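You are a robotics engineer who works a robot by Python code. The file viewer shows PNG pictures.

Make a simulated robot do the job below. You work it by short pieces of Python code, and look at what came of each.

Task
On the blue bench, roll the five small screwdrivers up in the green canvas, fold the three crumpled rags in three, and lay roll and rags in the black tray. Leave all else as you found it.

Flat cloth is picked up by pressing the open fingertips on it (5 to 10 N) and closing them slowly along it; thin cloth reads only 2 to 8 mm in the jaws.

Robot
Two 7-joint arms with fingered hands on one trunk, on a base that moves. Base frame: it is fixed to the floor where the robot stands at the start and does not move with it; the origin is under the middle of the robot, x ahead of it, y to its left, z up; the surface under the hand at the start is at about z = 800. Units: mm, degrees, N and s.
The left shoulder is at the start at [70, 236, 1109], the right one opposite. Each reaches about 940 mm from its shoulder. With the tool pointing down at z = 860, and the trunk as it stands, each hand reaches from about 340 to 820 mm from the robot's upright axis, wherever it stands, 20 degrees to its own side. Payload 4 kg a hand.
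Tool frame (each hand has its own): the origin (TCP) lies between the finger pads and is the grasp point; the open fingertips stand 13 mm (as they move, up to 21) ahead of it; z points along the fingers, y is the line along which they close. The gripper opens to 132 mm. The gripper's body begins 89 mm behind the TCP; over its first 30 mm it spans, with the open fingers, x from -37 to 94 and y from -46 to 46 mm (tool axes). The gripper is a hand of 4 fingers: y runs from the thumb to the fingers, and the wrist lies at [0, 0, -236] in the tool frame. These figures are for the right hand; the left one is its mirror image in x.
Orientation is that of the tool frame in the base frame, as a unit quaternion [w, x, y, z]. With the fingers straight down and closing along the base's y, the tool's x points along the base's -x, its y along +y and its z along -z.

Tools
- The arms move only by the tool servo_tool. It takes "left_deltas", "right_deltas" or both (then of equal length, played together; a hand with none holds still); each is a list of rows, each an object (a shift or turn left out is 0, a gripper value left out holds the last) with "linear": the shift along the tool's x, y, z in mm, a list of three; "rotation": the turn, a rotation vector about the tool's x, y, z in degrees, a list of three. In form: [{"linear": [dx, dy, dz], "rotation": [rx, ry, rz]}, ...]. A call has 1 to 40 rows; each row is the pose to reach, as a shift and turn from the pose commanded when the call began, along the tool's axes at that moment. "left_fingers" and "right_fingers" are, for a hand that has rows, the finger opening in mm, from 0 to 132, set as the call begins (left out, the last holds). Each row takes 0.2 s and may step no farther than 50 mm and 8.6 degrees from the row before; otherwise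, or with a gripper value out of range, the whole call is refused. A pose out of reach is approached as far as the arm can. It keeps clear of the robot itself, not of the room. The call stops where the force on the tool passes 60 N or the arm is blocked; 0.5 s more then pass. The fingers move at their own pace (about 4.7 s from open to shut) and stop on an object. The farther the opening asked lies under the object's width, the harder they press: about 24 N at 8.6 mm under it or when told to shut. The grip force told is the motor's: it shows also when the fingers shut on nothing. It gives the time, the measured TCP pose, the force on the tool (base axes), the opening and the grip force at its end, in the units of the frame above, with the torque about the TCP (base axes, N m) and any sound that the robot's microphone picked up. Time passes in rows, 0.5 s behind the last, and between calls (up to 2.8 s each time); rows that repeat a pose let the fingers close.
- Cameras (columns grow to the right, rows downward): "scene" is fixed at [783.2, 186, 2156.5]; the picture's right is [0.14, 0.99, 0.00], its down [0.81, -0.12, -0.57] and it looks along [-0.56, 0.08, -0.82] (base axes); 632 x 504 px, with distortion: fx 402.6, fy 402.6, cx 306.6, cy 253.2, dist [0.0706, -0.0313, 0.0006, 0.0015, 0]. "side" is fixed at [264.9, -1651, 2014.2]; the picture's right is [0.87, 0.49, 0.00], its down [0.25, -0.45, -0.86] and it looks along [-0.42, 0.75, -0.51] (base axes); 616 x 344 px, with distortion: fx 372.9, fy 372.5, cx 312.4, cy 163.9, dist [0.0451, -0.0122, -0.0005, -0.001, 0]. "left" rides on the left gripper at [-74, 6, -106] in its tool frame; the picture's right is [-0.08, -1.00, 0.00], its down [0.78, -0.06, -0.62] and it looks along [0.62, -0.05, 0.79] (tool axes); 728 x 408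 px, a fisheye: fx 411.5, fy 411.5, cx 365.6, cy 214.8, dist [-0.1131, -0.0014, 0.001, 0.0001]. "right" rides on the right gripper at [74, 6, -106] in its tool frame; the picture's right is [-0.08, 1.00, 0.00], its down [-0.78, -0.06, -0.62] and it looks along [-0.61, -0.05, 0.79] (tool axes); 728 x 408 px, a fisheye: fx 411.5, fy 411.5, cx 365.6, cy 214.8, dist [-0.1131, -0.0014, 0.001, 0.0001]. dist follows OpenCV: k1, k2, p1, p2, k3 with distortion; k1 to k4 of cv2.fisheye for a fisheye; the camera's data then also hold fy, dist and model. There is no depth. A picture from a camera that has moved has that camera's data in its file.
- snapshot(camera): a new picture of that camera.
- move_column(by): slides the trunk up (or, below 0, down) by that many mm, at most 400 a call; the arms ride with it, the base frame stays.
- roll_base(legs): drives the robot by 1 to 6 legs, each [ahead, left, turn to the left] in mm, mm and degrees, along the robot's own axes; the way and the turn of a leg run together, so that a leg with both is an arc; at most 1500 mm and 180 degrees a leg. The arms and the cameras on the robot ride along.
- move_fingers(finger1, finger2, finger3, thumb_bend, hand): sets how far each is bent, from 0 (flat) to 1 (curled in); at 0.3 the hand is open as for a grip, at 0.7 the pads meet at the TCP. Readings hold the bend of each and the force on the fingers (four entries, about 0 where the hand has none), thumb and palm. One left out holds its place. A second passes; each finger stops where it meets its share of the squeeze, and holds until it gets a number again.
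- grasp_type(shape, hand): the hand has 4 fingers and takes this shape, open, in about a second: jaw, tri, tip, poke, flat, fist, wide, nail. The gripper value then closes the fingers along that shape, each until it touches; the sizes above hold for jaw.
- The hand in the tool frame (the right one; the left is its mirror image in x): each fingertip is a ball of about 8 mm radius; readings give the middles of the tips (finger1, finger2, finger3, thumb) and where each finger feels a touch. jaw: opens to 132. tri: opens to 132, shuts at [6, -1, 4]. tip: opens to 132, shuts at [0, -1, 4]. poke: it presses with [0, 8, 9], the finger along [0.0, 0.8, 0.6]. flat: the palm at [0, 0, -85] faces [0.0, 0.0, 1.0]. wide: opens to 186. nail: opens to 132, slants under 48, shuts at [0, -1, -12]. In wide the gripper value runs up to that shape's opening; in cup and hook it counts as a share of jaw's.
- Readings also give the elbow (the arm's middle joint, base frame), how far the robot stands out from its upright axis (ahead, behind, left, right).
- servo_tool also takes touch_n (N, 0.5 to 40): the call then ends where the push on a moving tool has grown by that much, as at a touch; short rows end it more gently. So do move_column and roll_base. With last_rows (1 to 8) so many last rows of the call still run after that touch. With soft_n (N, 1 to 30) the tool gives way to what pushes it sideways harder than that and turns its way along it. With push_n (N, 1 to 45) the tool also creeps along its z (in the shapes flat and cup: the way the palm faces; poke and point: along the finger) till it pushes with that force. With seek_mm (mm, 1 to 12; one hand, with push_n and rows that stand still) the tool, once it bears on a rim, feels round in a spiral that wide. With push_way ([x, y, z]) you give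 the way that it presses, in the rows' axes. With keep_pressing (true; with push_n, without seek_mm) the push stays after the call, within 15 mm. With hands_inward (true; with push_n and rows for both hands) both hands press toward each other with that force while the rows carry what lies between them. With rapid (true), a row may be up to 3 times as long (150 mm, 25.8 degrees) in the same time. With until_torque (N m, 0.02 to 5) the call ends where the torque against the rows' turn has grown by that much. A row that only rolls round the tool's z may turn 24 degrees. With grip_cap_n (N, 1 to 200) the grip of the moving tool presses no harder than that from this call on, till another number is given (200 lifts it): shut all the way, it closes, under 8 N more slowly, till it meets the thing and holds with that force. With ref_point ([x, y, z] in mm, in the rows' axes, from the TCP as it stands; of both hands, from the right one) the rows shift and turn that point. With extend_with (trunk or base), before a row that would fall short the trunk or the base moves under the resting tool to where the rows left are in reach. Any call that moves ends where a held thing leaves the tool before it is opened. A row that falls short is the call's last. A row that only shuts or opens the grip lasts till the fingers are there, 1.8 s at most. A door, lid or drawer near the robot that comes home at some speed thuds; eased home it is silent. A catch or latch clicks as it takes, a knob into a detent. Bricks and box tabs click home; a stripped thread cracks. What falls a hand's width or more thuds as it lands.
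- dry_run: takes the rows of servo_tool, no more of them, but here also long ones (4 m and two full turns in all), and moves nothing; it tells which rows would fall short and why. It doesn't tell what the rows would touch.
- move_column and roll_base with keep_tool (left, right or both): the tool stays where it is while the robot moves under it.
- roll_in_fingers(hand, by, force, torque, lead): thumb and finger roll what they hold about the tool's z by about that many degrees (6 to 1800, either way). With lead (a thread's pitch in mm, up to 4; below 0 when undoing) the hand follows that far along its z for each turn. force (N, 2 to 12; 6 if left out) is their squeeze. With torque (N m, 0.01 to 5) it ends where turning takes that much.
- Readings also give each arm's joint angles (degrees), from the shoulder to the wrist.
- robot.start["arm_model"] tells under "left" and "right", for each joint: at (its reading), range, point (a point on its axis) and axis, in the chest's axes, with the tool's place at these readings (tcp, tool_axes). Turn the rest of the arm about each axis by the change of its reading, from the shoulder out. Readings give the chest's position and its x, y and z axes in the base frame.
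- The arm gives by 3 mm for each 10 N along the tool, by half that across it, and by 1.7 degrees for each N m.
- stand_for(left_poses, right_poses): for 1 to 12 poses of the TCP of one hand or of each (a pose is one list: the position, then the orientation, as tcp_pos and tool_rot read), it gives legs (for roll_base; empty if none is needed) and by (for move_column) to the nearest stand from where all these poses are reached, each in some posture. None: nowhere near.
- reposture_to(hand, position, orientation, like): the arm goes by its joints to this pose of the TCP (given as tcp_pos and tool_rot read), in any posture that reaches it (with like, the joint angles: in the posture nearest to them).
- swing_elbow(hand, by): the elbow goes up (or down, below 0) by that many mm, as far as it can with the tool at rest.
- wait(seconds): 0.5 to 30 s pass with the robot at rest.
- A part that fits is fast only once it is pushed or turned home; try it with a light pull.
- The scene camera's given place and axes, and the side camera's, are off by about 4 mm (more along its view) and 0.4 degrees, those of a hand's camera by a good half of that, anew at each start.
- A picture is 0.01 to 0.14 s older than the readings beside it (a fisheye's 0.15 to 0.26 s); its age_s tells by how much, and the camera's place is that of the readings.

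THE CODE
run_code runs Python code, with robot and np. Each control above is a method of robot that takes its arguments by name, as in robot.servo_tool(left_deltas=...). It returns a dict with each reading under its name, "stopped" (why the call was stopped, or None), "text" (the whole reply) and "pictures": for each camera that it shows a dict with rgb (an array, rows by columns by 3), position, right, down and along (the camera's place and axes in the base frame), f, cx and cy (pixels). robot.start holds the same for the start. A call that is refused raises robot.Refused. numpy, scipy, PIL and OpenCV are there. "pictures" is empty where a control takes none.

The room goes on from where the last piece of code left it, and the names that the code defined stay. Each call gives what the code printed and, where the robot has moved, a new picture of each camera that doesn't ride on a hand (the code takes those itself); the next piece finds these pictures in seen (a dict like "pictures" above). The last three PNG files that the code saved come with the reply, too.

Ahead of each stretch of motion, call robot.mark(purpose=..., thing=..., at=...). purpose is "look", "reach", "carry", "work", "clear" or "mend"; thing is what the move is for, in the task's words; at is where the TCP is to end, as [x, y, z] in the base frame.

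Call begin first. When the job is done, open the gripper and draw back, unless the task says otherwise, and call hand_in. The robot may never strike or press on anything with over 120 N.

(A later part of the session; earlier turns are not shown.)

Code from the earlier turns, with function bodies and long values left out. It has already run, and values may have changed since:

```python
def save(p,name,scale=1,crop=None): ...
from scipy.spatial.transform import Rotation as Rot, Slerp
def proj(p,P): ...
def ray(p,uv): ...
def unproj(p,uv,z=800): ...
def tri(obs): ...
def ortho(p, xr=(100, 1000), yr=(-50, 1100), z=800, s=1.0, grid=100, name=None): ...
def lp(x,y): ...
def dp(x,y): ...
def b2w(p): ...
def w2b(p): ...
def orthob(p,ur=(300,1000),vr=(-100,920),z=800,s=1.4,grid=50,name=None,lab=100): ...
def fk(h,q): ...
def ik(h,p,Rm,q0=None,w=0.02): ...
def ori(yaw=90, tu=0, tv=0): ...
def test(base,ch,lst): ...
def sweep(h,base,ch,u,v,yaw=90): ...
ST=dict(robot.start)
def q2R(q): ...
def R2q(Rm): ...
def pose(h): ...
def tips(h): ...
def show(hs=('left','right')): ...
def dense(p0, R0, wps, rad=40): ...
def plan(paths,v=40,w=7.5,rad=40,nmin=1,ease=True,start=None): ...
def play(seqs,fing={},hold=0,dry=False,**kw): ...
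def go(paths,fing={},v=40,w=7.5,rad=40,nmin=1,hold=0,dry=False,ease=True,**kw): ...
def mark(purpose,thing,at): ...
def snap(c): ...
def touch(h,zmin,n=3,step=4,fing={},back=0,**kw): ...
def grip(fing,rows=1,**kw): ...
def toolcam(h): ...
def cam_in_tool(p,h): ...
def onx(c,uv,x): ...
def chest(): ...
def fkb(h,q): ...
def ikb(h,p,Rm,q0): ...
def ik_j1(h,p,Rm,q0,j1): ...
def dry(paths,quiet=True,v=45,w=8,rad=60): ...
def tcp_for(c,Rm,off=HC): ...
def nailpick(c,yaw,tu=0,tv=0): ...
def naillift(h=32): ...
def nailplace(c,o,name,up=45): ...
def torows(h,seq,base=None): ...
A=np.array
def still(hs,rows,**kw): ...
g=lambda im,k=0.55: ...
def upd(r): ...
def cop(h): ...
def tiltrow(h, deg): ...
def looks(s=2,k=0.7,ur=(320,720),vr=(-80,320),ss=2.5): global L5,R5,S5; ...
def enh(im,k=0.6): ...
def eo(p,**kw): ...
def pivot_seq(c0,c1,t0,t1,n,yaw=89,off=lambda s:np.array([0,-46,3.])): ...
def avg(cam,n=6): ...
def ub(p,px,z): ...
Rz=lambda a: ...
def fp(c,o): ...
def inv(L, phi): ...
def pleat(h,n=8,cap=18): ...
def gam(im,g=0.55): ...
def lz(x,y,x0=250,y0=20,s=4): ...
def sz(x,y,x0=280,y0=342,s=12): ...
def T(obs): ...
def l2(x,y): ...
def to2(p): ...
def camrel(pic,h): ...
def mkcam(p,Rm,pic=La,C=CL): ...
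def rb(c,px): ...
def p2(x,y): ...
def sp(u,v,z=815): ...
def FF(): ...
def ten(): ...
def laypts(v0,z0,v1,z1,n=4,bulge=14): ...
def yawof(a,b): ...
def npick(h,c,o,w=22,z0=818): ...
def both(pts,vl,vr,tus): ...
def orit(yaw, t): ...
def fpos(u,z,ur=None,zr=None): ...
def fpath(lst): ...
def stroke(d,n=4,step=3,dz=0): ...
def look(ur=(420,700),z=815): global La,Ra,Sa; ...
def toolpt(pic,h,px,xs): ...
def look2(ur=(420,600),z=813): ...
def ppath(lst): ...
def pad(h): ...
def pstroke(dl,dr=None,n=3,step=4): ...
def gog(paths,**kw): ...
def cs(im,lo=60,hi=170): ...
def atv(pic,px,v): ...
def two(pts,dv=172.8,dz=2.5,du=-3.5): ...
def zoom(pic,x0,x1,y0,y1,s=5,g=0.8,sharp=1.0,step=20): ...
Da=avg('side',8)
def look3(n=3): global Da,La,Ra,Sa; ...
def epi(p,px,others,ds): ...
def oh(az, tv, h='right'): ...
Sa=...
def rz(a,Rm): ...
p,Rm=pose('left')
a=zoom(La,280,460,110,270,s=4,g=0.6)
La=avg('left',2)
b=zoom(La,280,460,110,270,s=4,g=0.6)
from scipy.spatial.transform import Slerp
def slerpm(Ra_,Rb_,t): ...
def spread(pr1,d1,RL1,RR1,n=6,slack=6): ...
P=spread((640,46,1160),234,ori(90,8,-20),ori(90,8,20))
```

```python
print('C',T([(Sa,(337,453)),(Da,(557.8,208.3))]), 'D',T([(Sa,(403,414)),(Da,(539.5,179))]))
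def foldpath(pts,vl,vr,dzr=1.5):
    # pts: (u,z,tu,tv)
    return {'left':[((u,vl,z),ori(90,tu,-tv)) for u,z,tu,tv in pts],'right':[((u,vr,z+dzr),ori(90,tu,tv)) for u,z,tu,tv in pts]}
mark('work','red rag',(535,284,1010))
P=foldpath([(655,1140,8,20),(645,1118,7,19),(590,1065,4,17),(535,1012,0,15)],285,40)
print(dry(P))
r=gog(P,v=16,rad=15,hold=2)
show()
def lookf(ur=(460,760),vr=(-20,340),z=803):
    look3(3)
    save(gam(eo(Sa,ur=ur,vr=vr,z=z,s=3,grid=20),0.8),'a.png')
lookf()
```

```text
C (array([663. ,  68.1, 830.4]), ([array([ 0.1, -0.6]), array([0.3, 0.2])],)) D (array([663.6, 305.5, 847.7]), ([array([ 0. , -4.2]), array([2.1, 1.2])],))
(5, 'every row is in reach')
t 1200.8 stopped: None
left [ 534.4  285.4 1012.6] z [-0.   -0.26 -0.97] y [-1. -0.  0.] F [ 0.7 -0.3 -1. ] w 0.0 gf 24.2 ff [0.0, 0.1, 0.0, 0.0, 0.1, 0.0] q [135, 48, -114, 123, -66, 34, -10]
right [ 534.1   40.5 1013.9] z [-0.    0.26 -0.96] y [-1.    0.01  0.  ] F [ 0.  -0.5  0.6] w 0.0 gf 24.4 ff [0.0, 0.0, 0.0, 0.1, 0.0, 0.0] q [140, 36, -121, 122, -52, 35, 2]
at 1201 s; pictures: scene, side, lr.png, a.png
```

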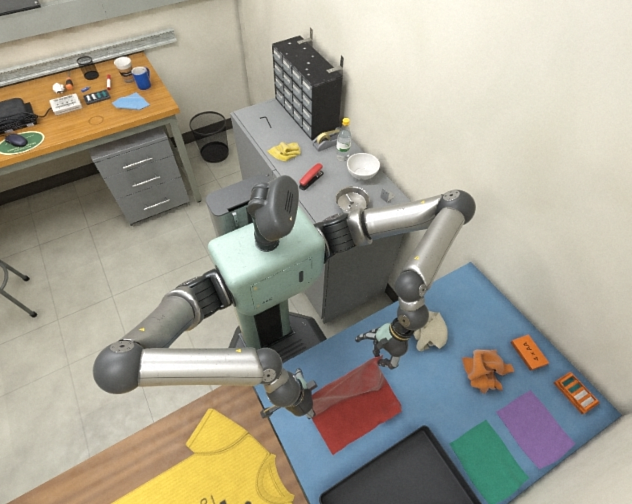

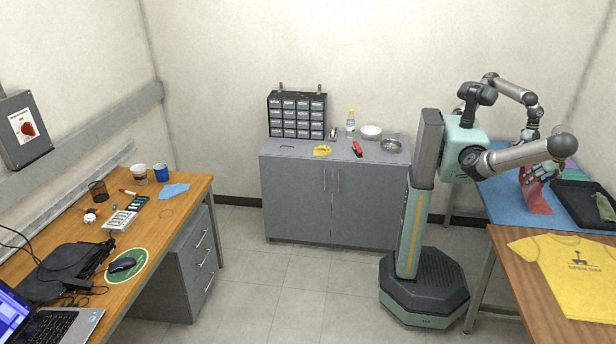

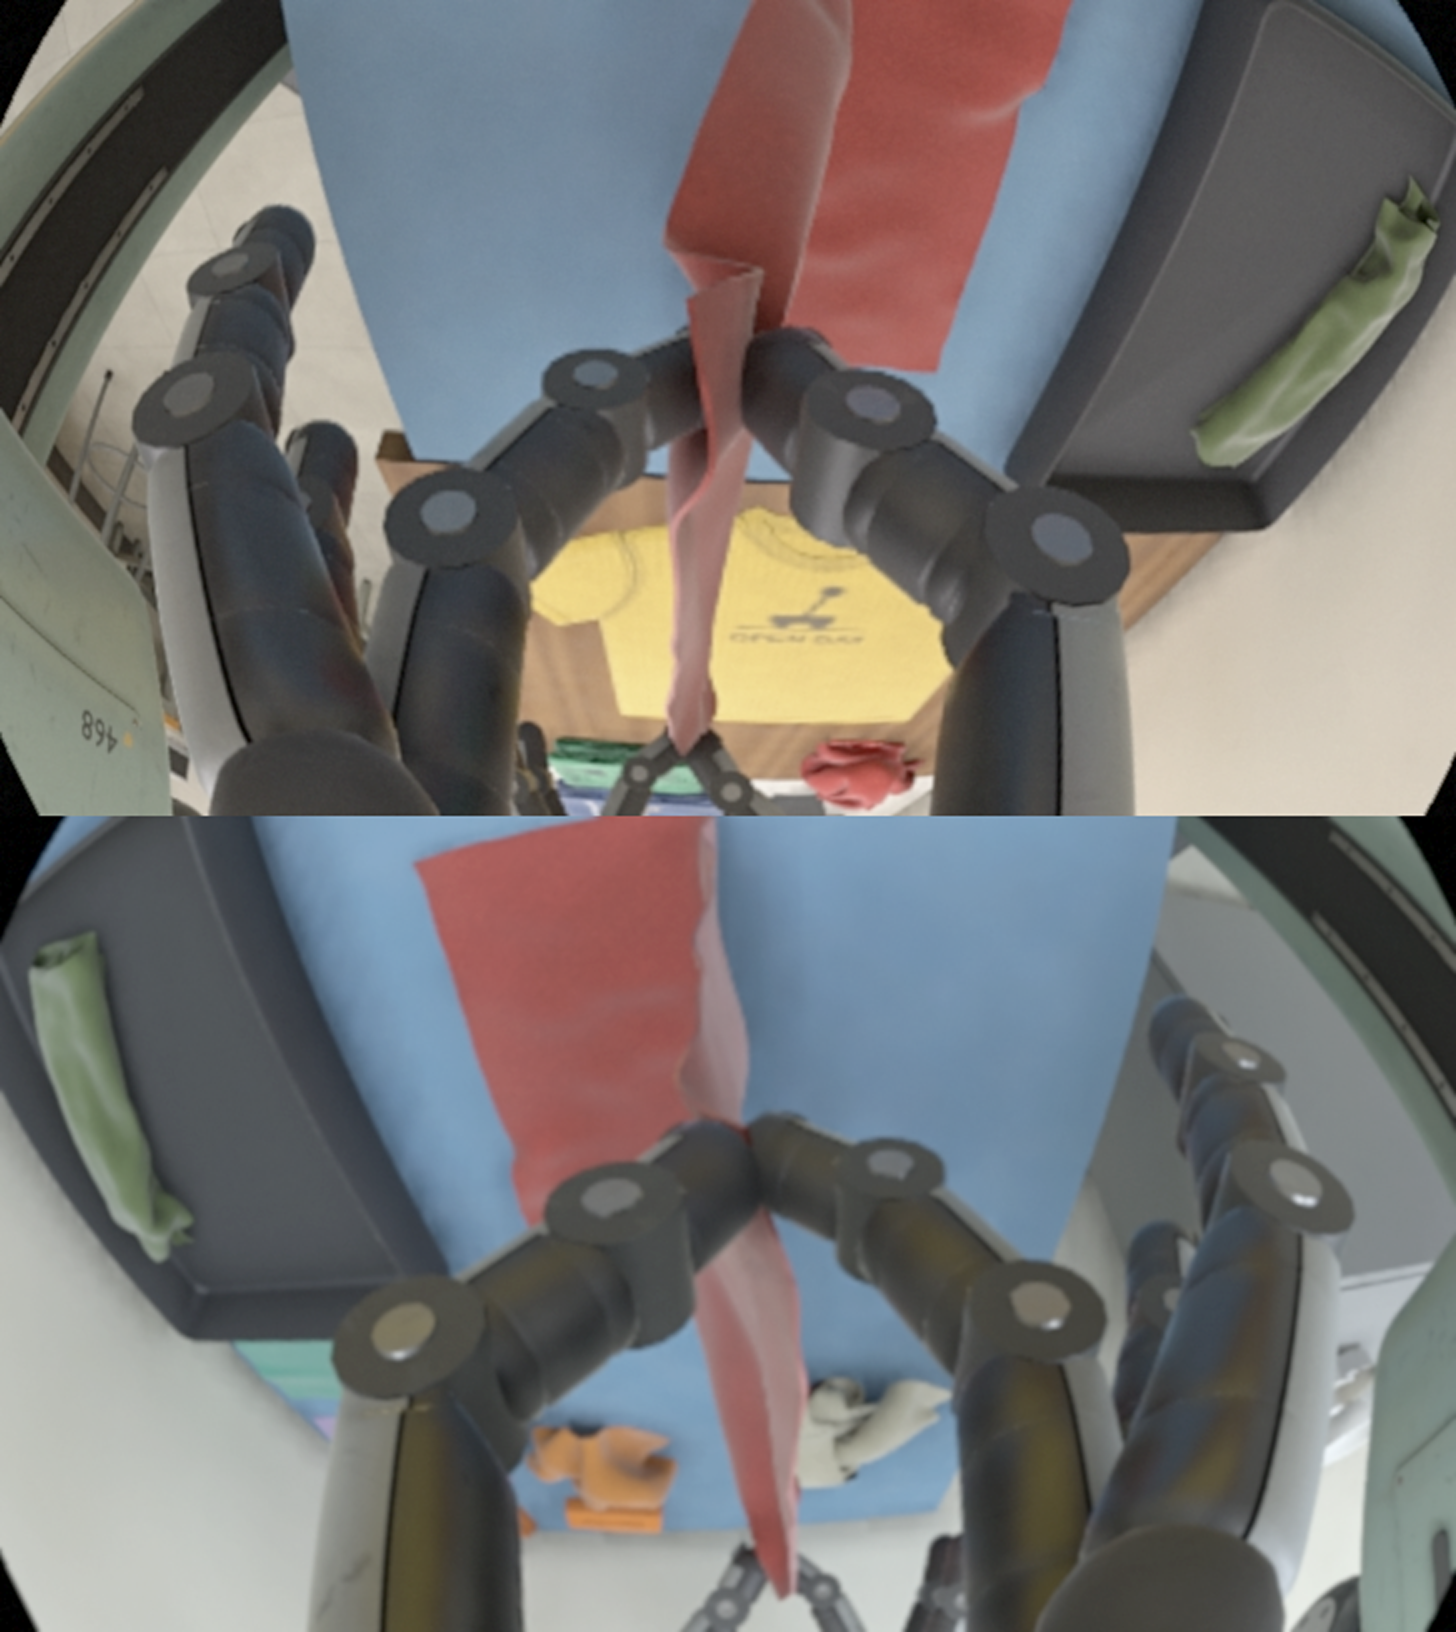

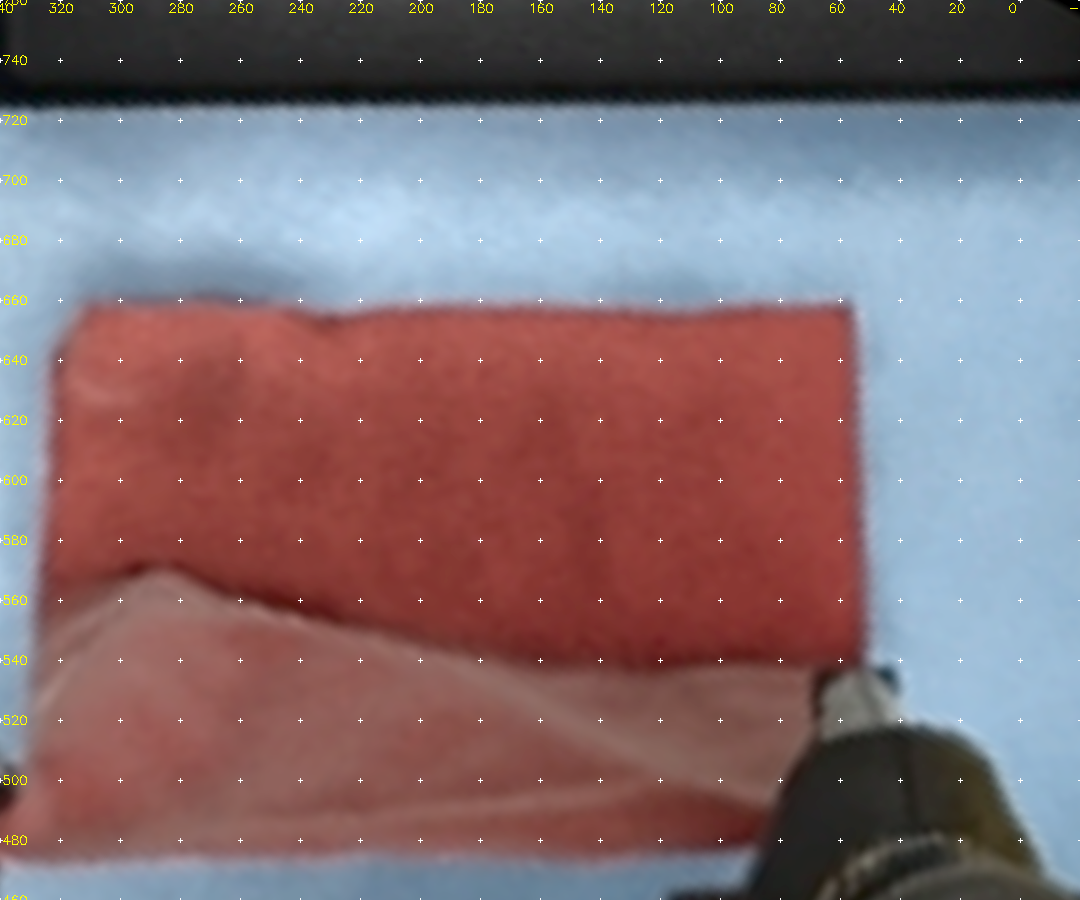

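```python
def fp(L,R):
    return {'left':[((u,v,z),ori(90,tu,-tv)) for u,v,z,tu,tv in L],'right':[((u,v,z),ori(90,tu,tv)) for u,v,z,tu,tv in R]}
mark('work','red rag',(668,307,902))
P=fp([(566,297,1003,0,15),(615,306,957,0,13),(668,307,903,0,12)],[(566,52,1020,0,15),(615,61,974,0,13),(668,62,920,0,12)])
r=gog(P,v=14,rad=15,hold=2)
show()
lookf()
```

```text
t 1204.9 stopped: None
left [668.5 307.1 902.6] z [ 0.   -0.2  -0.98] y [-1.  0. -0.] F [ 0.  -1.  -0.5] w 0.0 gf 23.8 ff [0.1, 0.0, 0.1, 0.0, 0.0, 0.0] q [120, 35, -125, 96, -59, 27, -27]
right [668.9  61.5 920. ] z [ 0.    0.2  -0.98] y [-1. -0. -0.] F [ 0.1 -0.5  0.6] w 0.0 gf 24.4 ff [0.0, 0.0, 0.0, 0.0, 0.0, 0.1] q [123, 20, -127, 94, -51, 32, -13]
at 1205 s; pictures: scene, side, lr.png, a.png
```

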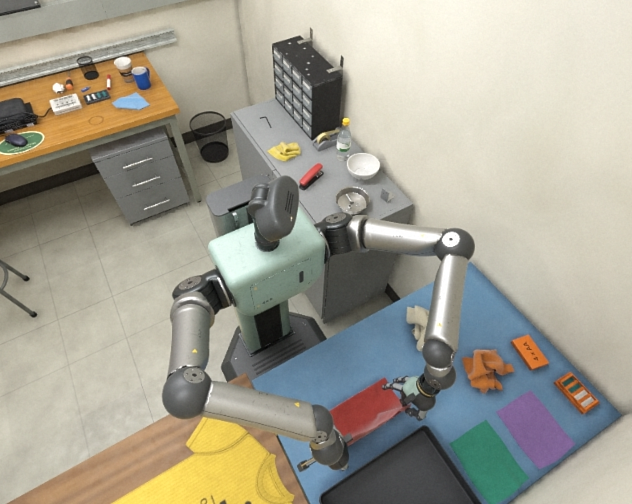

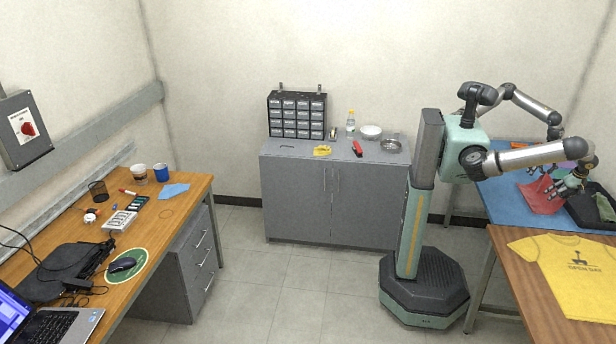

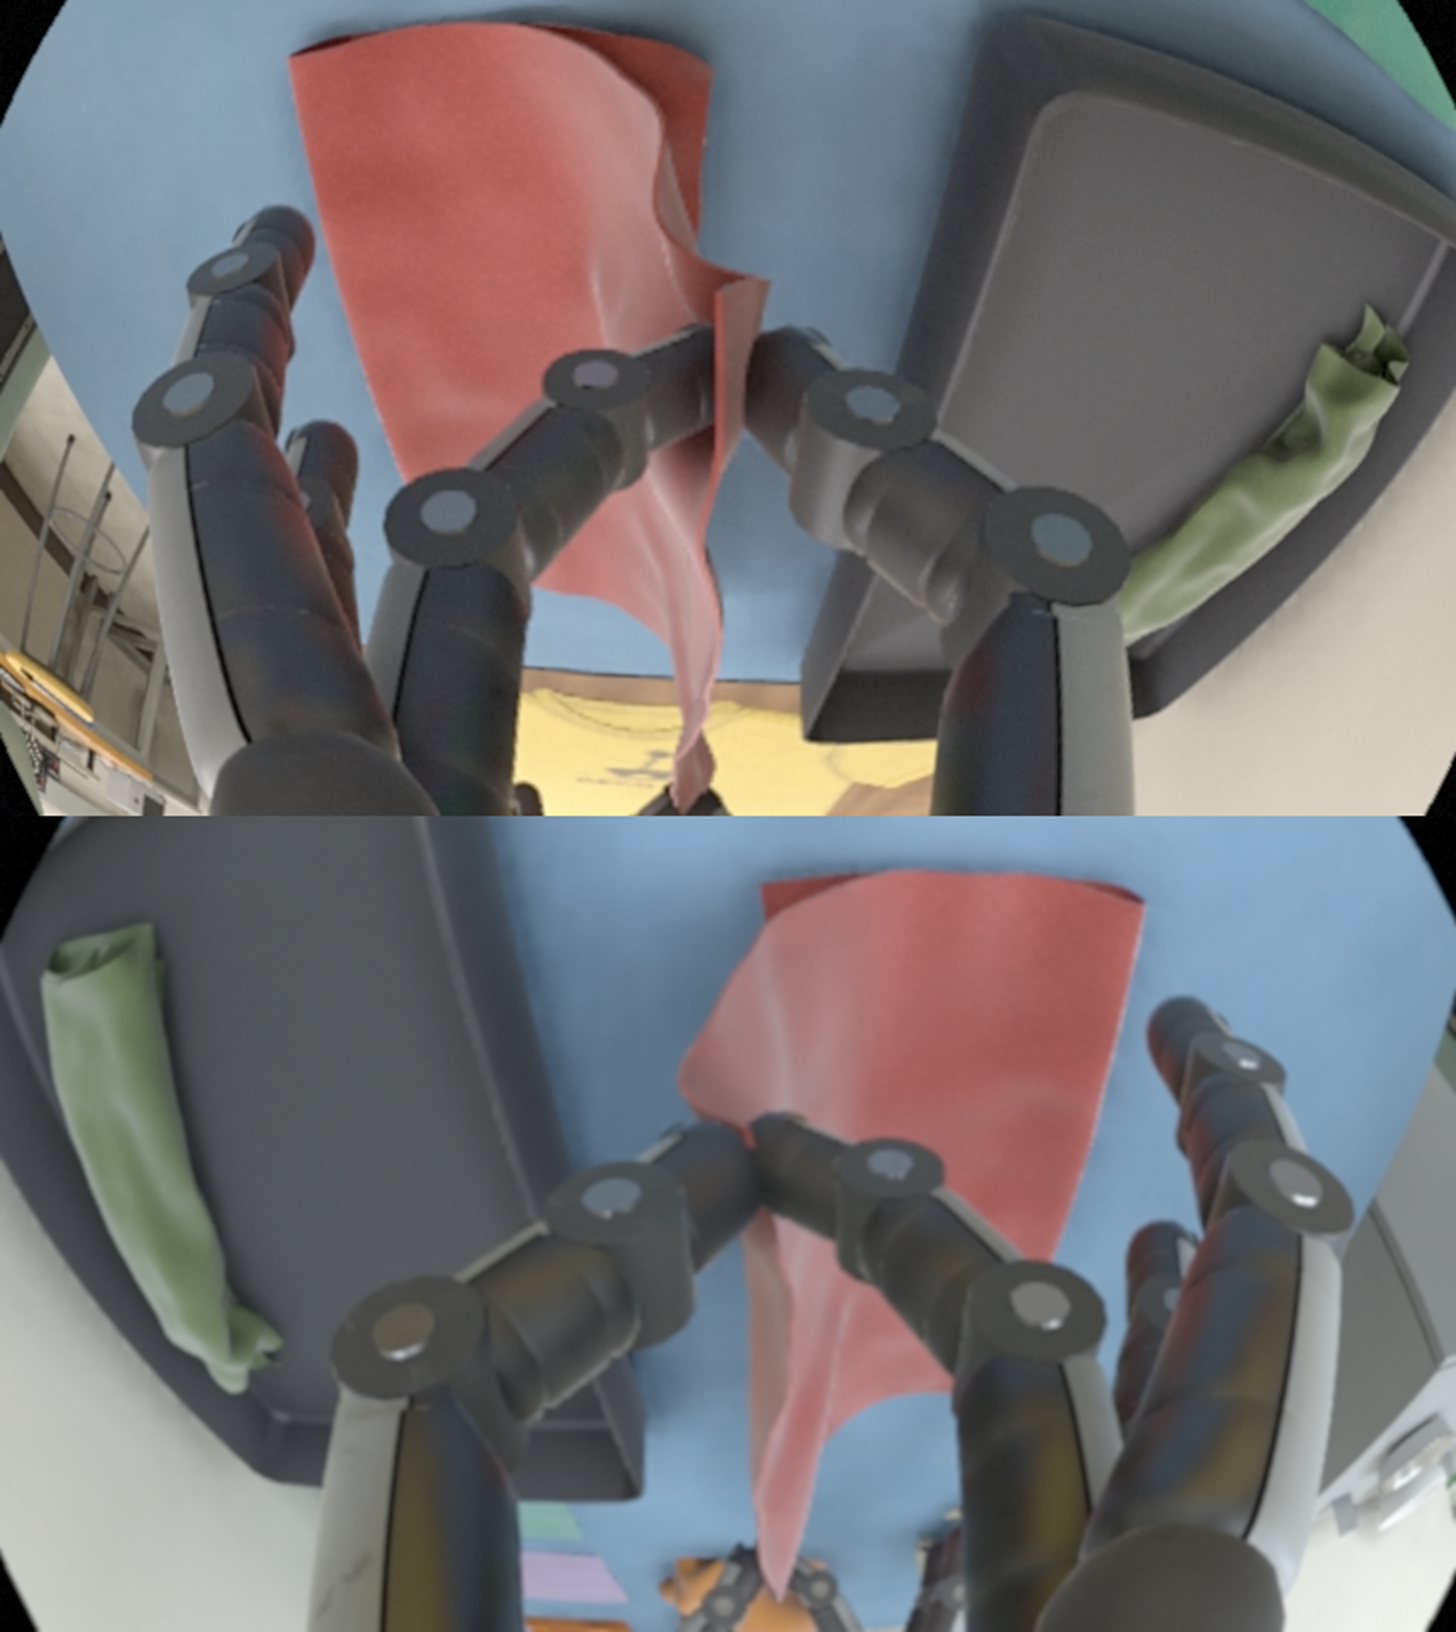

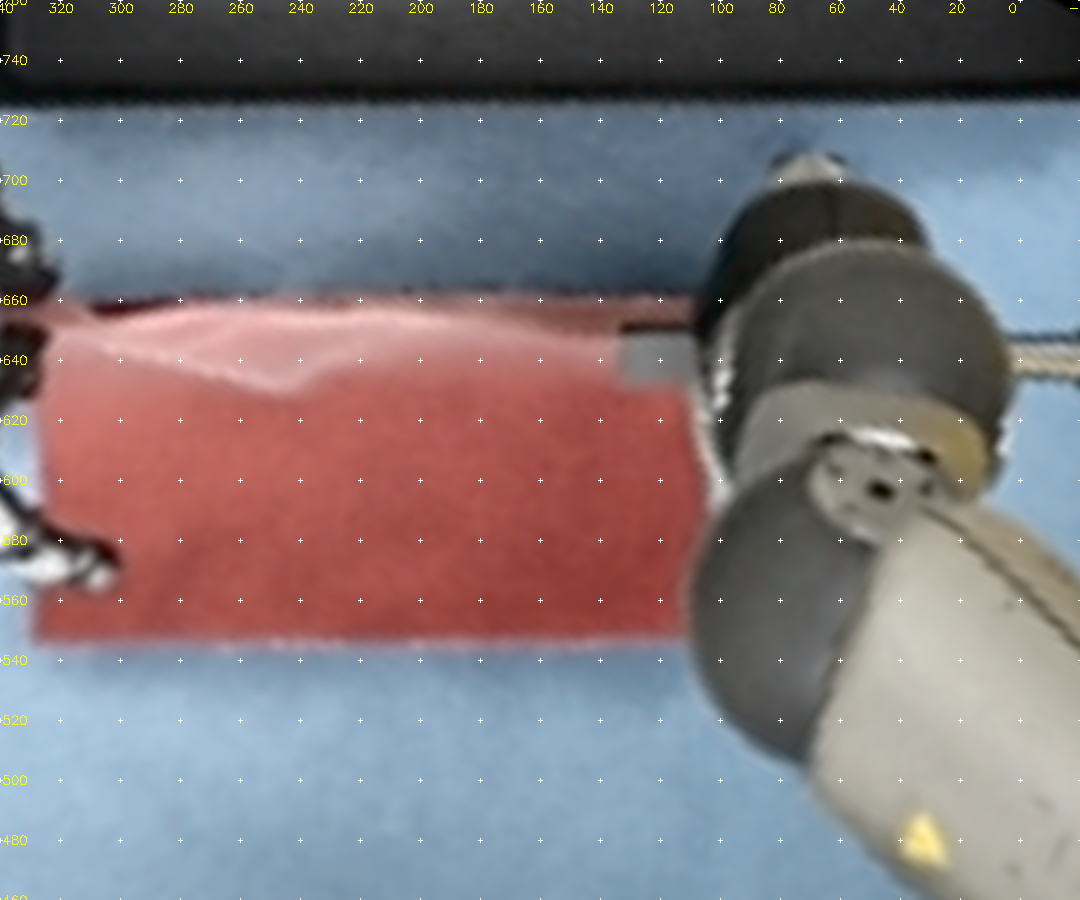

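```python
mark('work','red rag',(575,307,826))
P=fp([(655,307,901,0,12),(615,307,868,-2,10),(574,307,827,-5,8)],[(655,61,917,0,12),(608,60,876,-2,10),(560,60,829,-5,8)])
r=gog(P,v=11,rad=15,hold=1)
show()
lookf()
```

```text
t 1208.3 stopped: None
left [572.6 307.7 827.6] z [-0.1  -0.14 -0.99] y [-1.    0.01  0.09] F [ 0.4 -0.8 -0.7] w 0.0 gf 23.9 ff [0.0, 0.0, 0.0, 0.1, 0.0, 0.0] q [115, 38, -126, 111, -58, 18, -19]
right [559.1  59.7 828.9] z [-0.08  0.14 -0.99] y [-1.   -0.01  0.08] F [ 0.6 -0.1  0.6] w 0.0 gf 23.9 ff [0.0, 0.0, 0.0, 0.0, 0.0, 0.0] q [116, 22, -127, 112, -49, 19, -3]
at 1208 s; pictures: scene, side, lr.png, a.png
```

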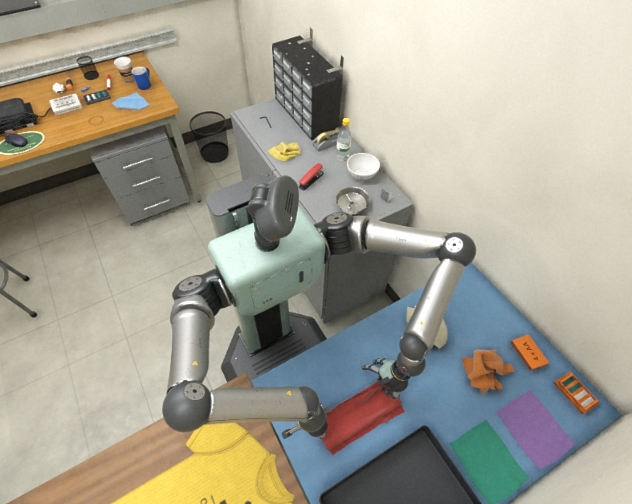

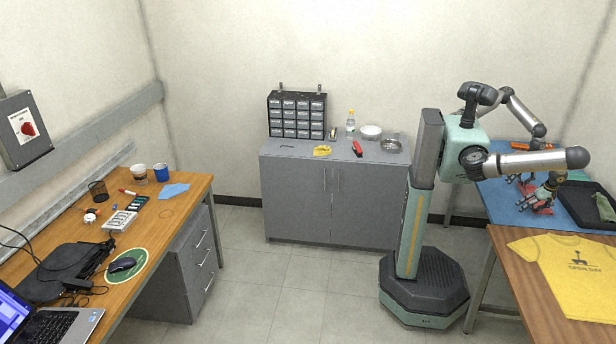

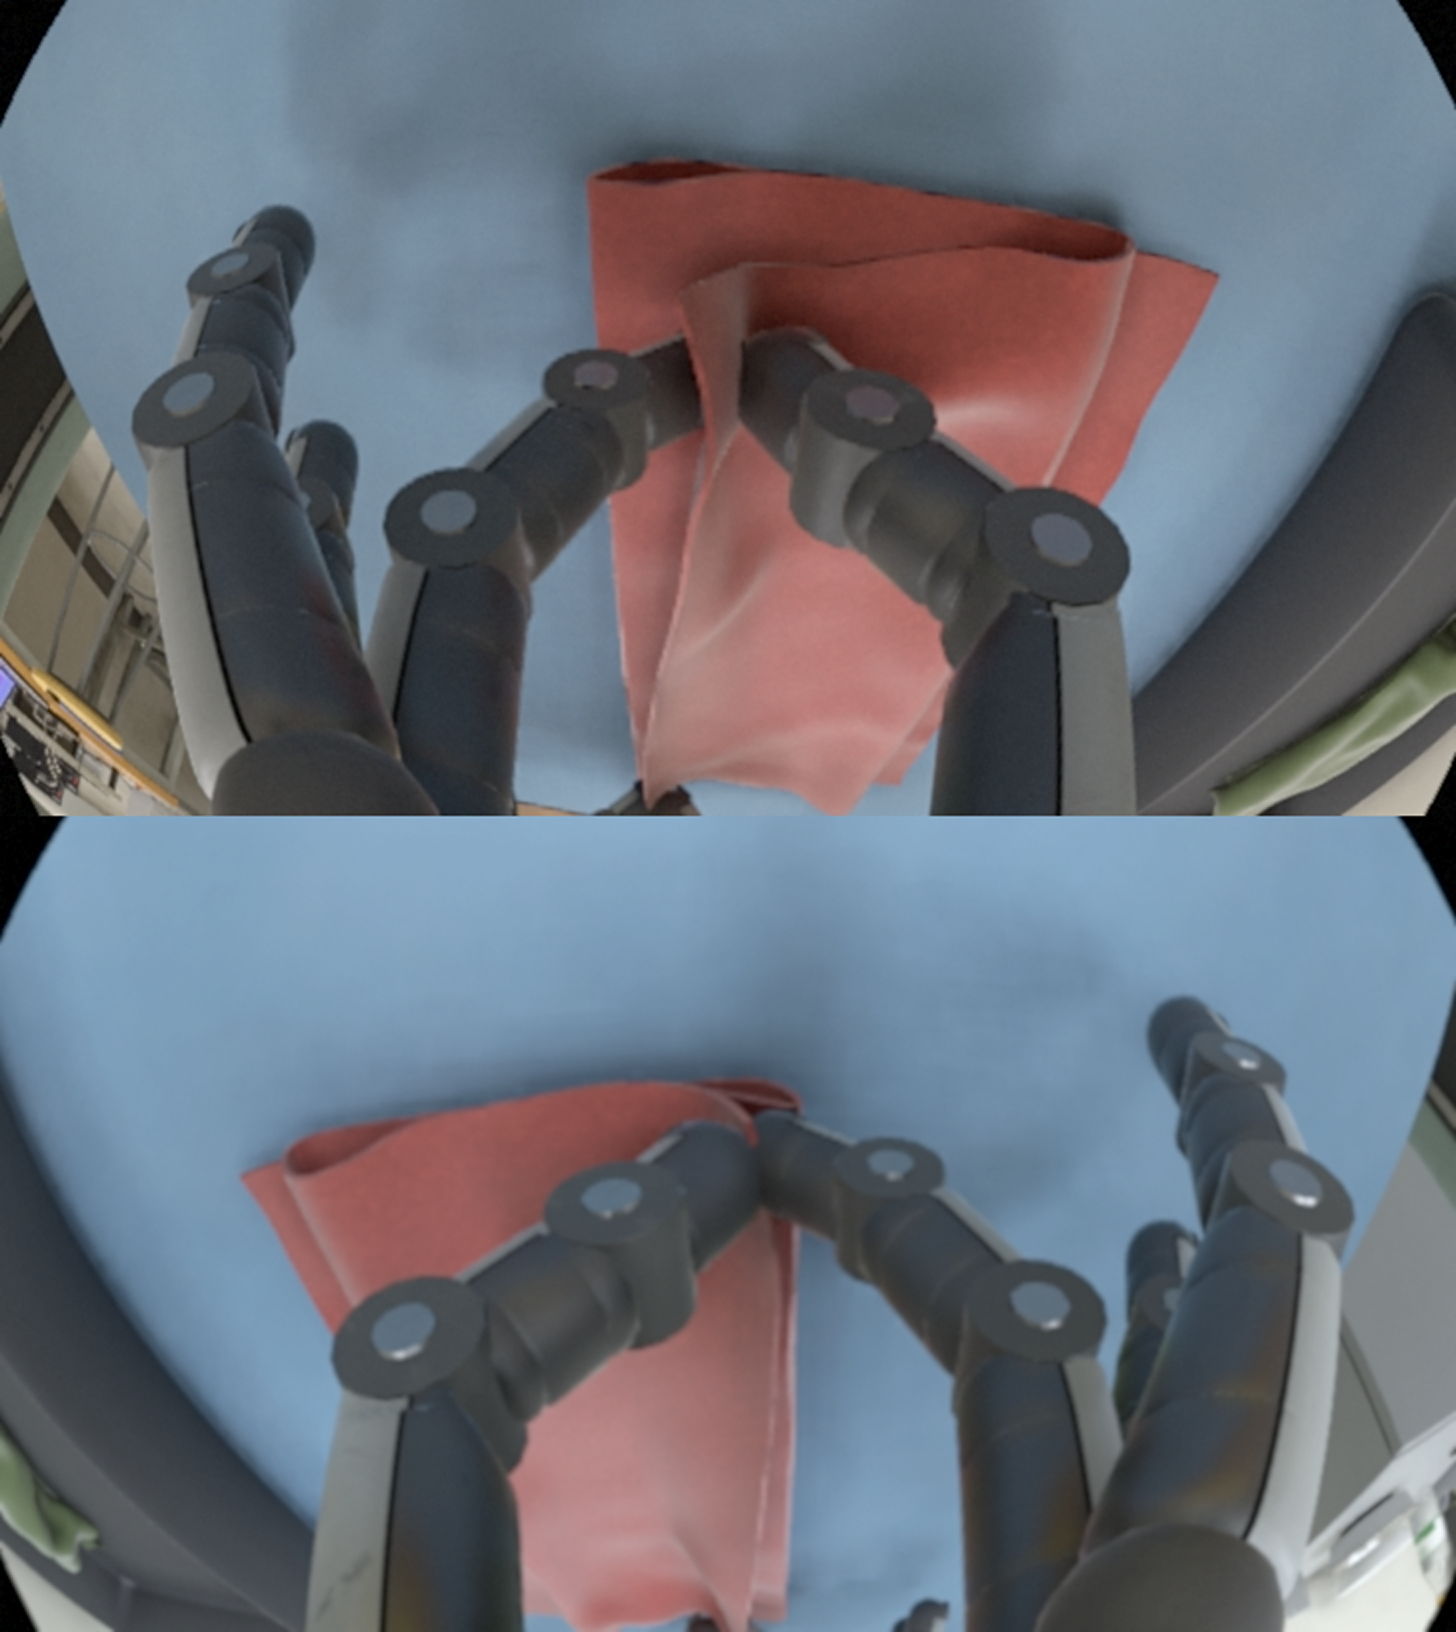

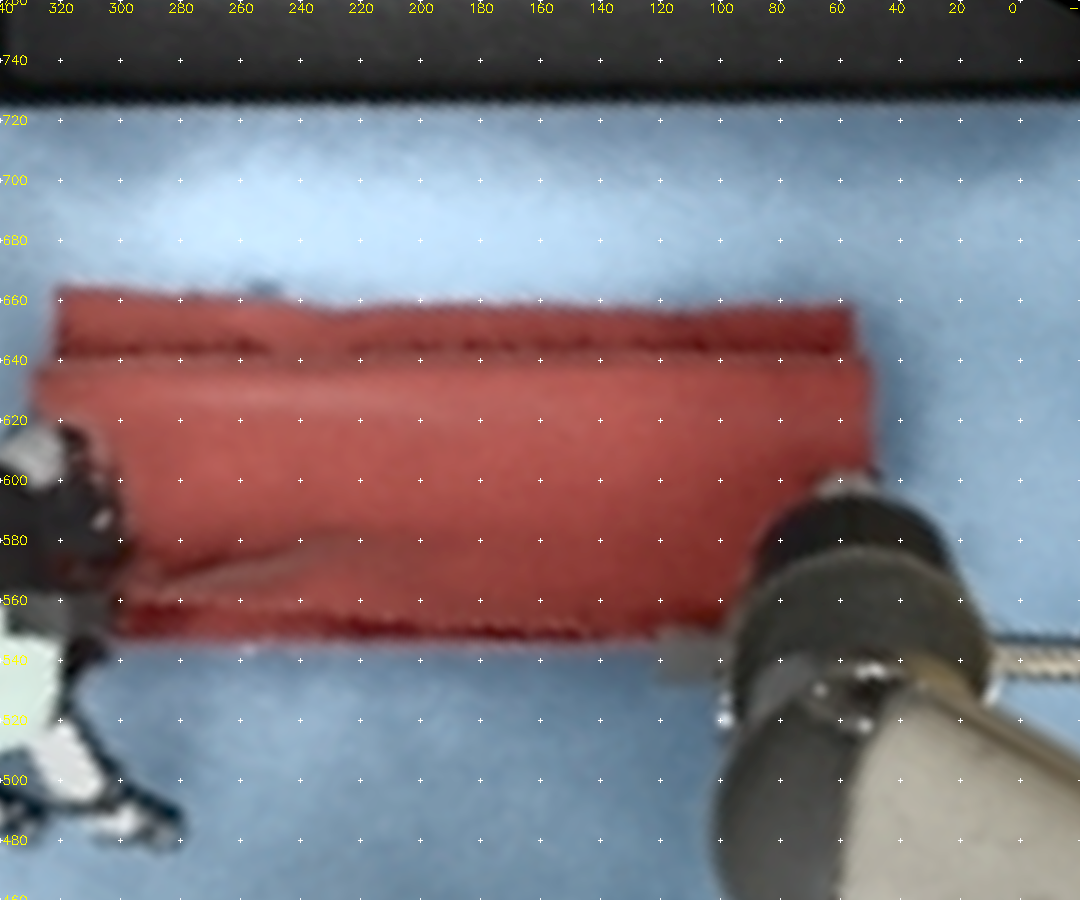

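```python
mark('mend','red rag',(570,305,1016))
P=fp([(615,307,870,-2,10),(655,307,912,0,12),(612,305,975,0,13),(572,303,1016,0,14)],[(610,61,882,-2,10),(655,62,928,0,12),(612,60,991,0,13),(570,58,1031,0,14)])
r=gog(P,v=20,rad=25)
mark('work','red rag',(672,309,910))
P=fp([(618,308,968,0,13),(674,310,910,0,12)],[(617,63,983,0,13),(672,64,925,0,12)])
r=gog(P,v=14,rad=15,hold=1)
show()
lookf()
```

```text
t 1215.1 stopped: None
left [673.9 309.6 910.2] z [ 0.   -0.22 -0.98] y [-1.  0. -0.] F [ 0.1 -0.8 -1.4] w 0.0 gf 24.6 ff [0.0, 0.0, 0.0, 0.0, 0.0, 0.1] q [120, 35, -125, 95, -60, 29, -28]
right [671.2  63.5 924.7] z [ 0.    0.21 -0.98] y [-1.  0. -0.] F [-0.1 -0.4  0.7] w 0.0 gf 23.8 ff [0.1, 0.0, 0.0, 0.0, 0.0, 0.0] q [123, 20, -126, 93, -51, 32, -13]
at 1216 s; pictures: scene, side, lr.png, a.png
```

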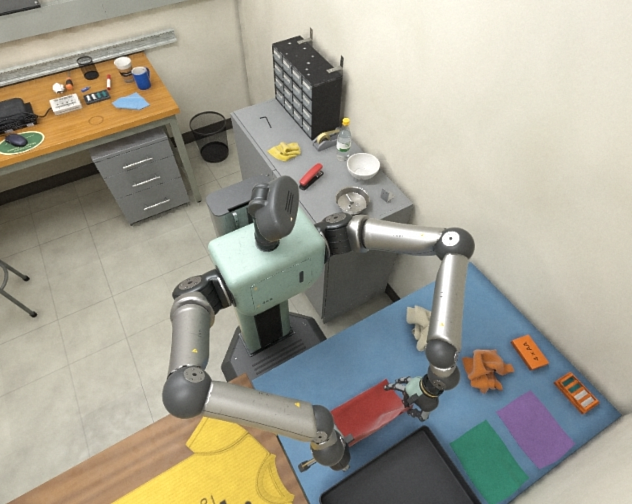

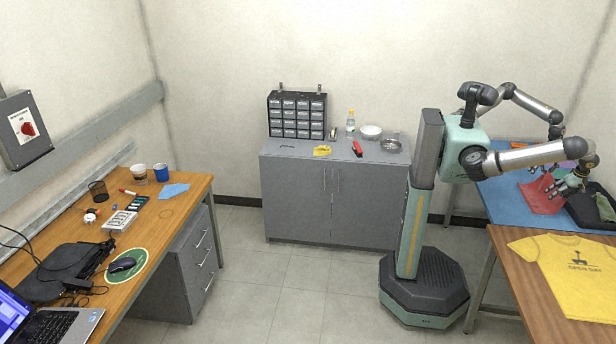

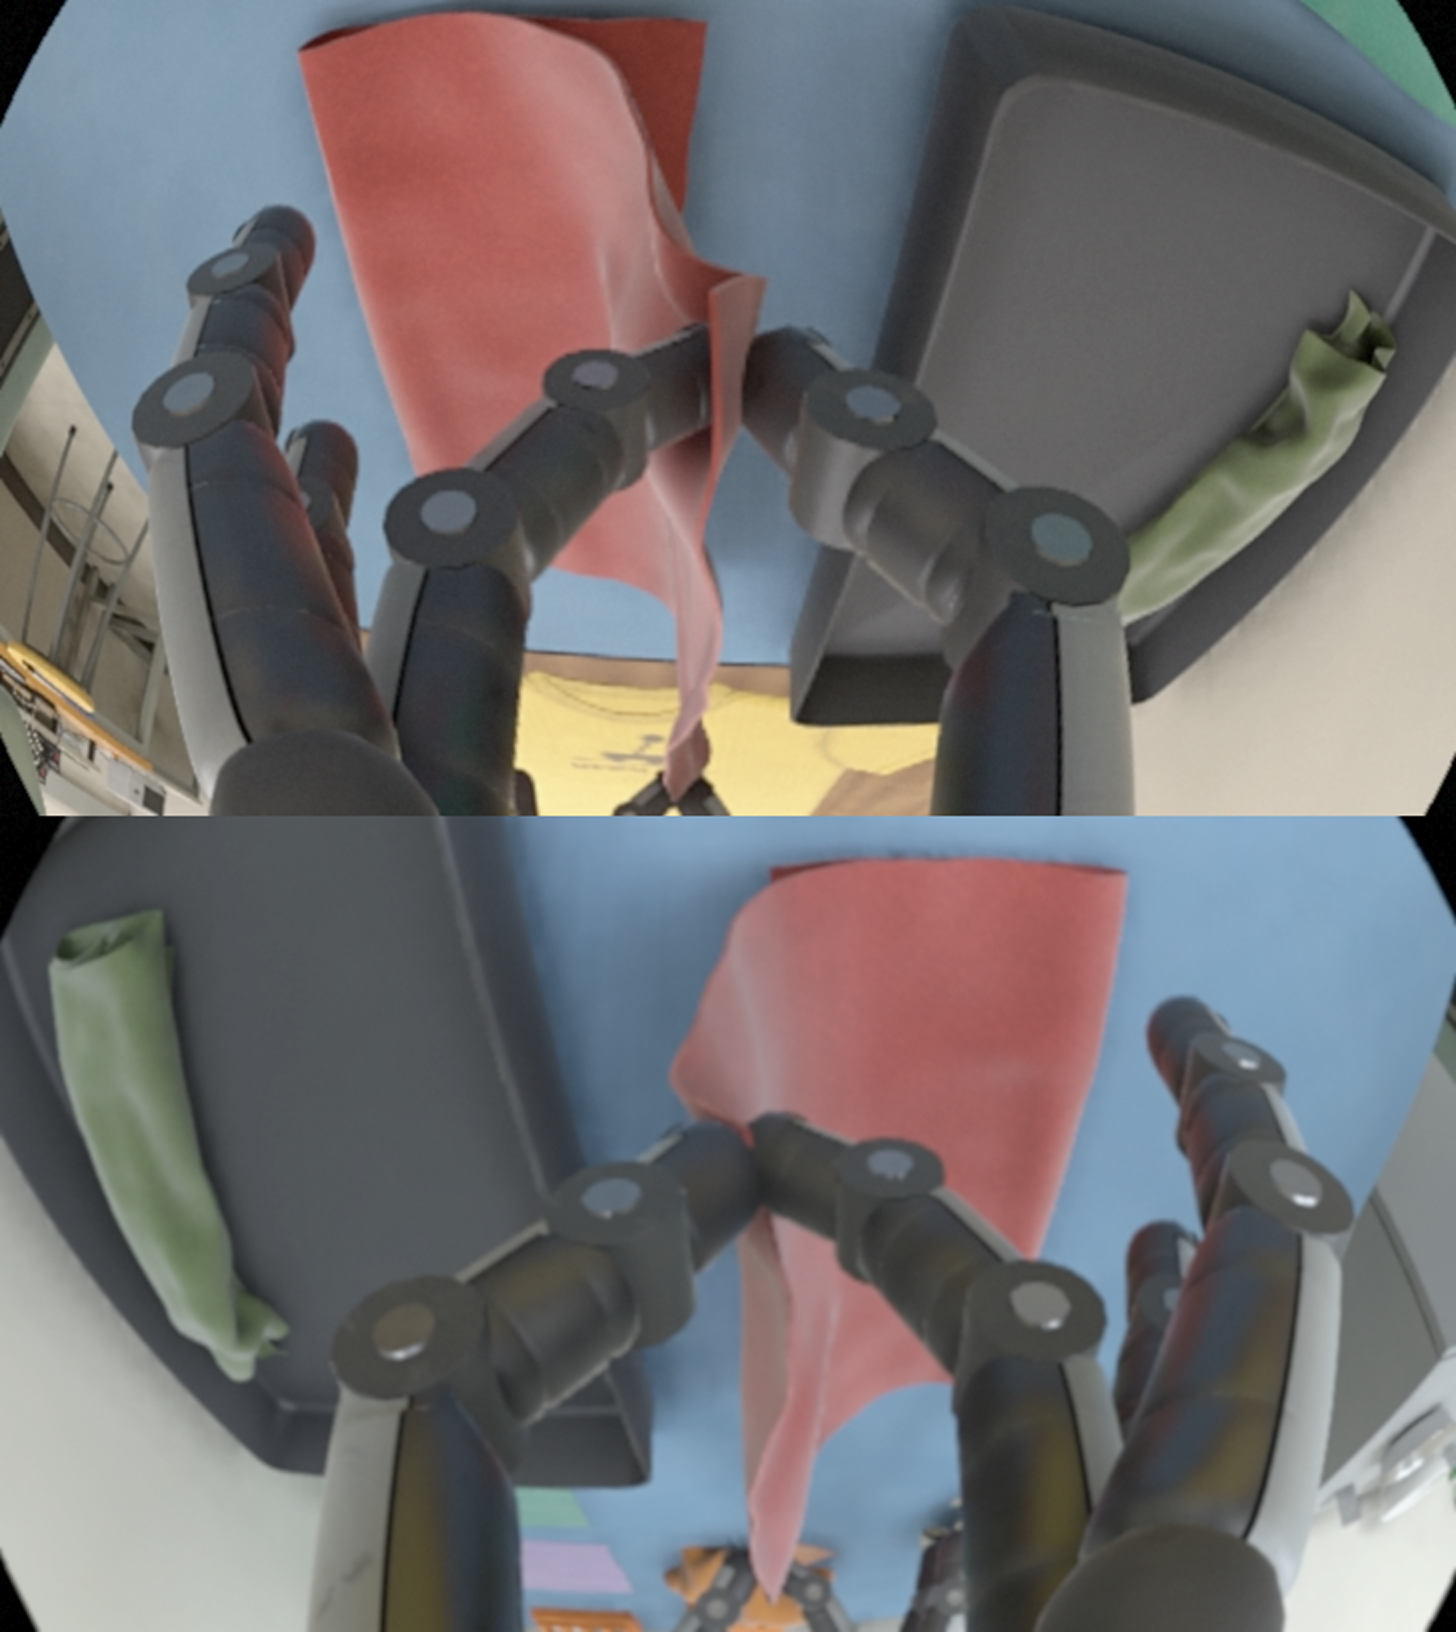

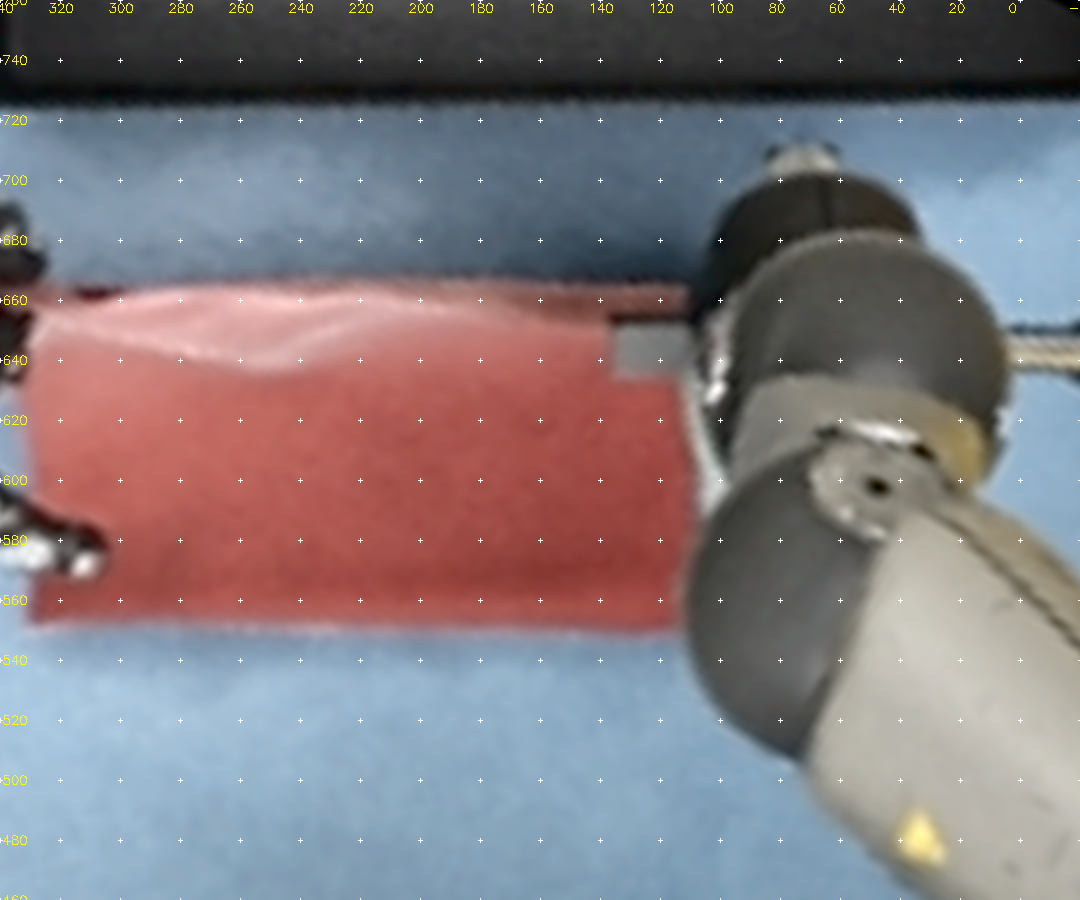

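```python
mark('work','red rag',(584,311,826))
P=fp([(662,310,907,0,12),(624,311,872,-2,10),(584,312,827,-4,8)],[(661,64,921,0,12),(616,64,878,-2,10),(571,64,828,-4,8)])
r=gog(P,v=11,rad=15,hold=1)
lookf()
save(gam(eo(Sa,ur=(460,760),vr=(-20,340),z=803,s=3,grid=20),0.8),'b.png')
mark('clear','red rag',(560,305,860))
r=gog({'left':[((580,312,830),ori(90,-4,-8))],'right':[((567,64,831),ori(90,-4,8))]},fing={'left':30,'right':30},v=1.5,hold=2)
r=gog({'left':[((572,310,845),ori(90,-2,-5)),((562,303,866),ori(90,0,0))],'right':[((562,68,846),ori(90,-2,5)),((560,85,868),ori(90,0,0))]},fing={'left':42,'right':42},v=10)
show()
lookf()
```

```text
t 1223.3 stopped: None
left [561.9 303.  865.7] z [-0.  0. -1.] y [-1.  0.  0.] F [-0.1 -0.6 -0.2] w 40.3 gf 0.1 ff [0.1, 0.1, 0.0, 0.1, 0.0, 0.0] q [121, 34, -124, 118, -65, 15, -10]
right [559.5  84.8 868.4] z [-0. -0. -1.] y [-1.  0.  0.] F [ 0.2 -0.1  0.4] w 41.0 gf 0.0 ff [0.1, 0.1, 0.0, 0.0, 0.1, 0.1] q [122, 13, -123, 111, -56, 20, 5]
at 1223 s; pictures: scene, side, b.png, lr.png, a.png
```

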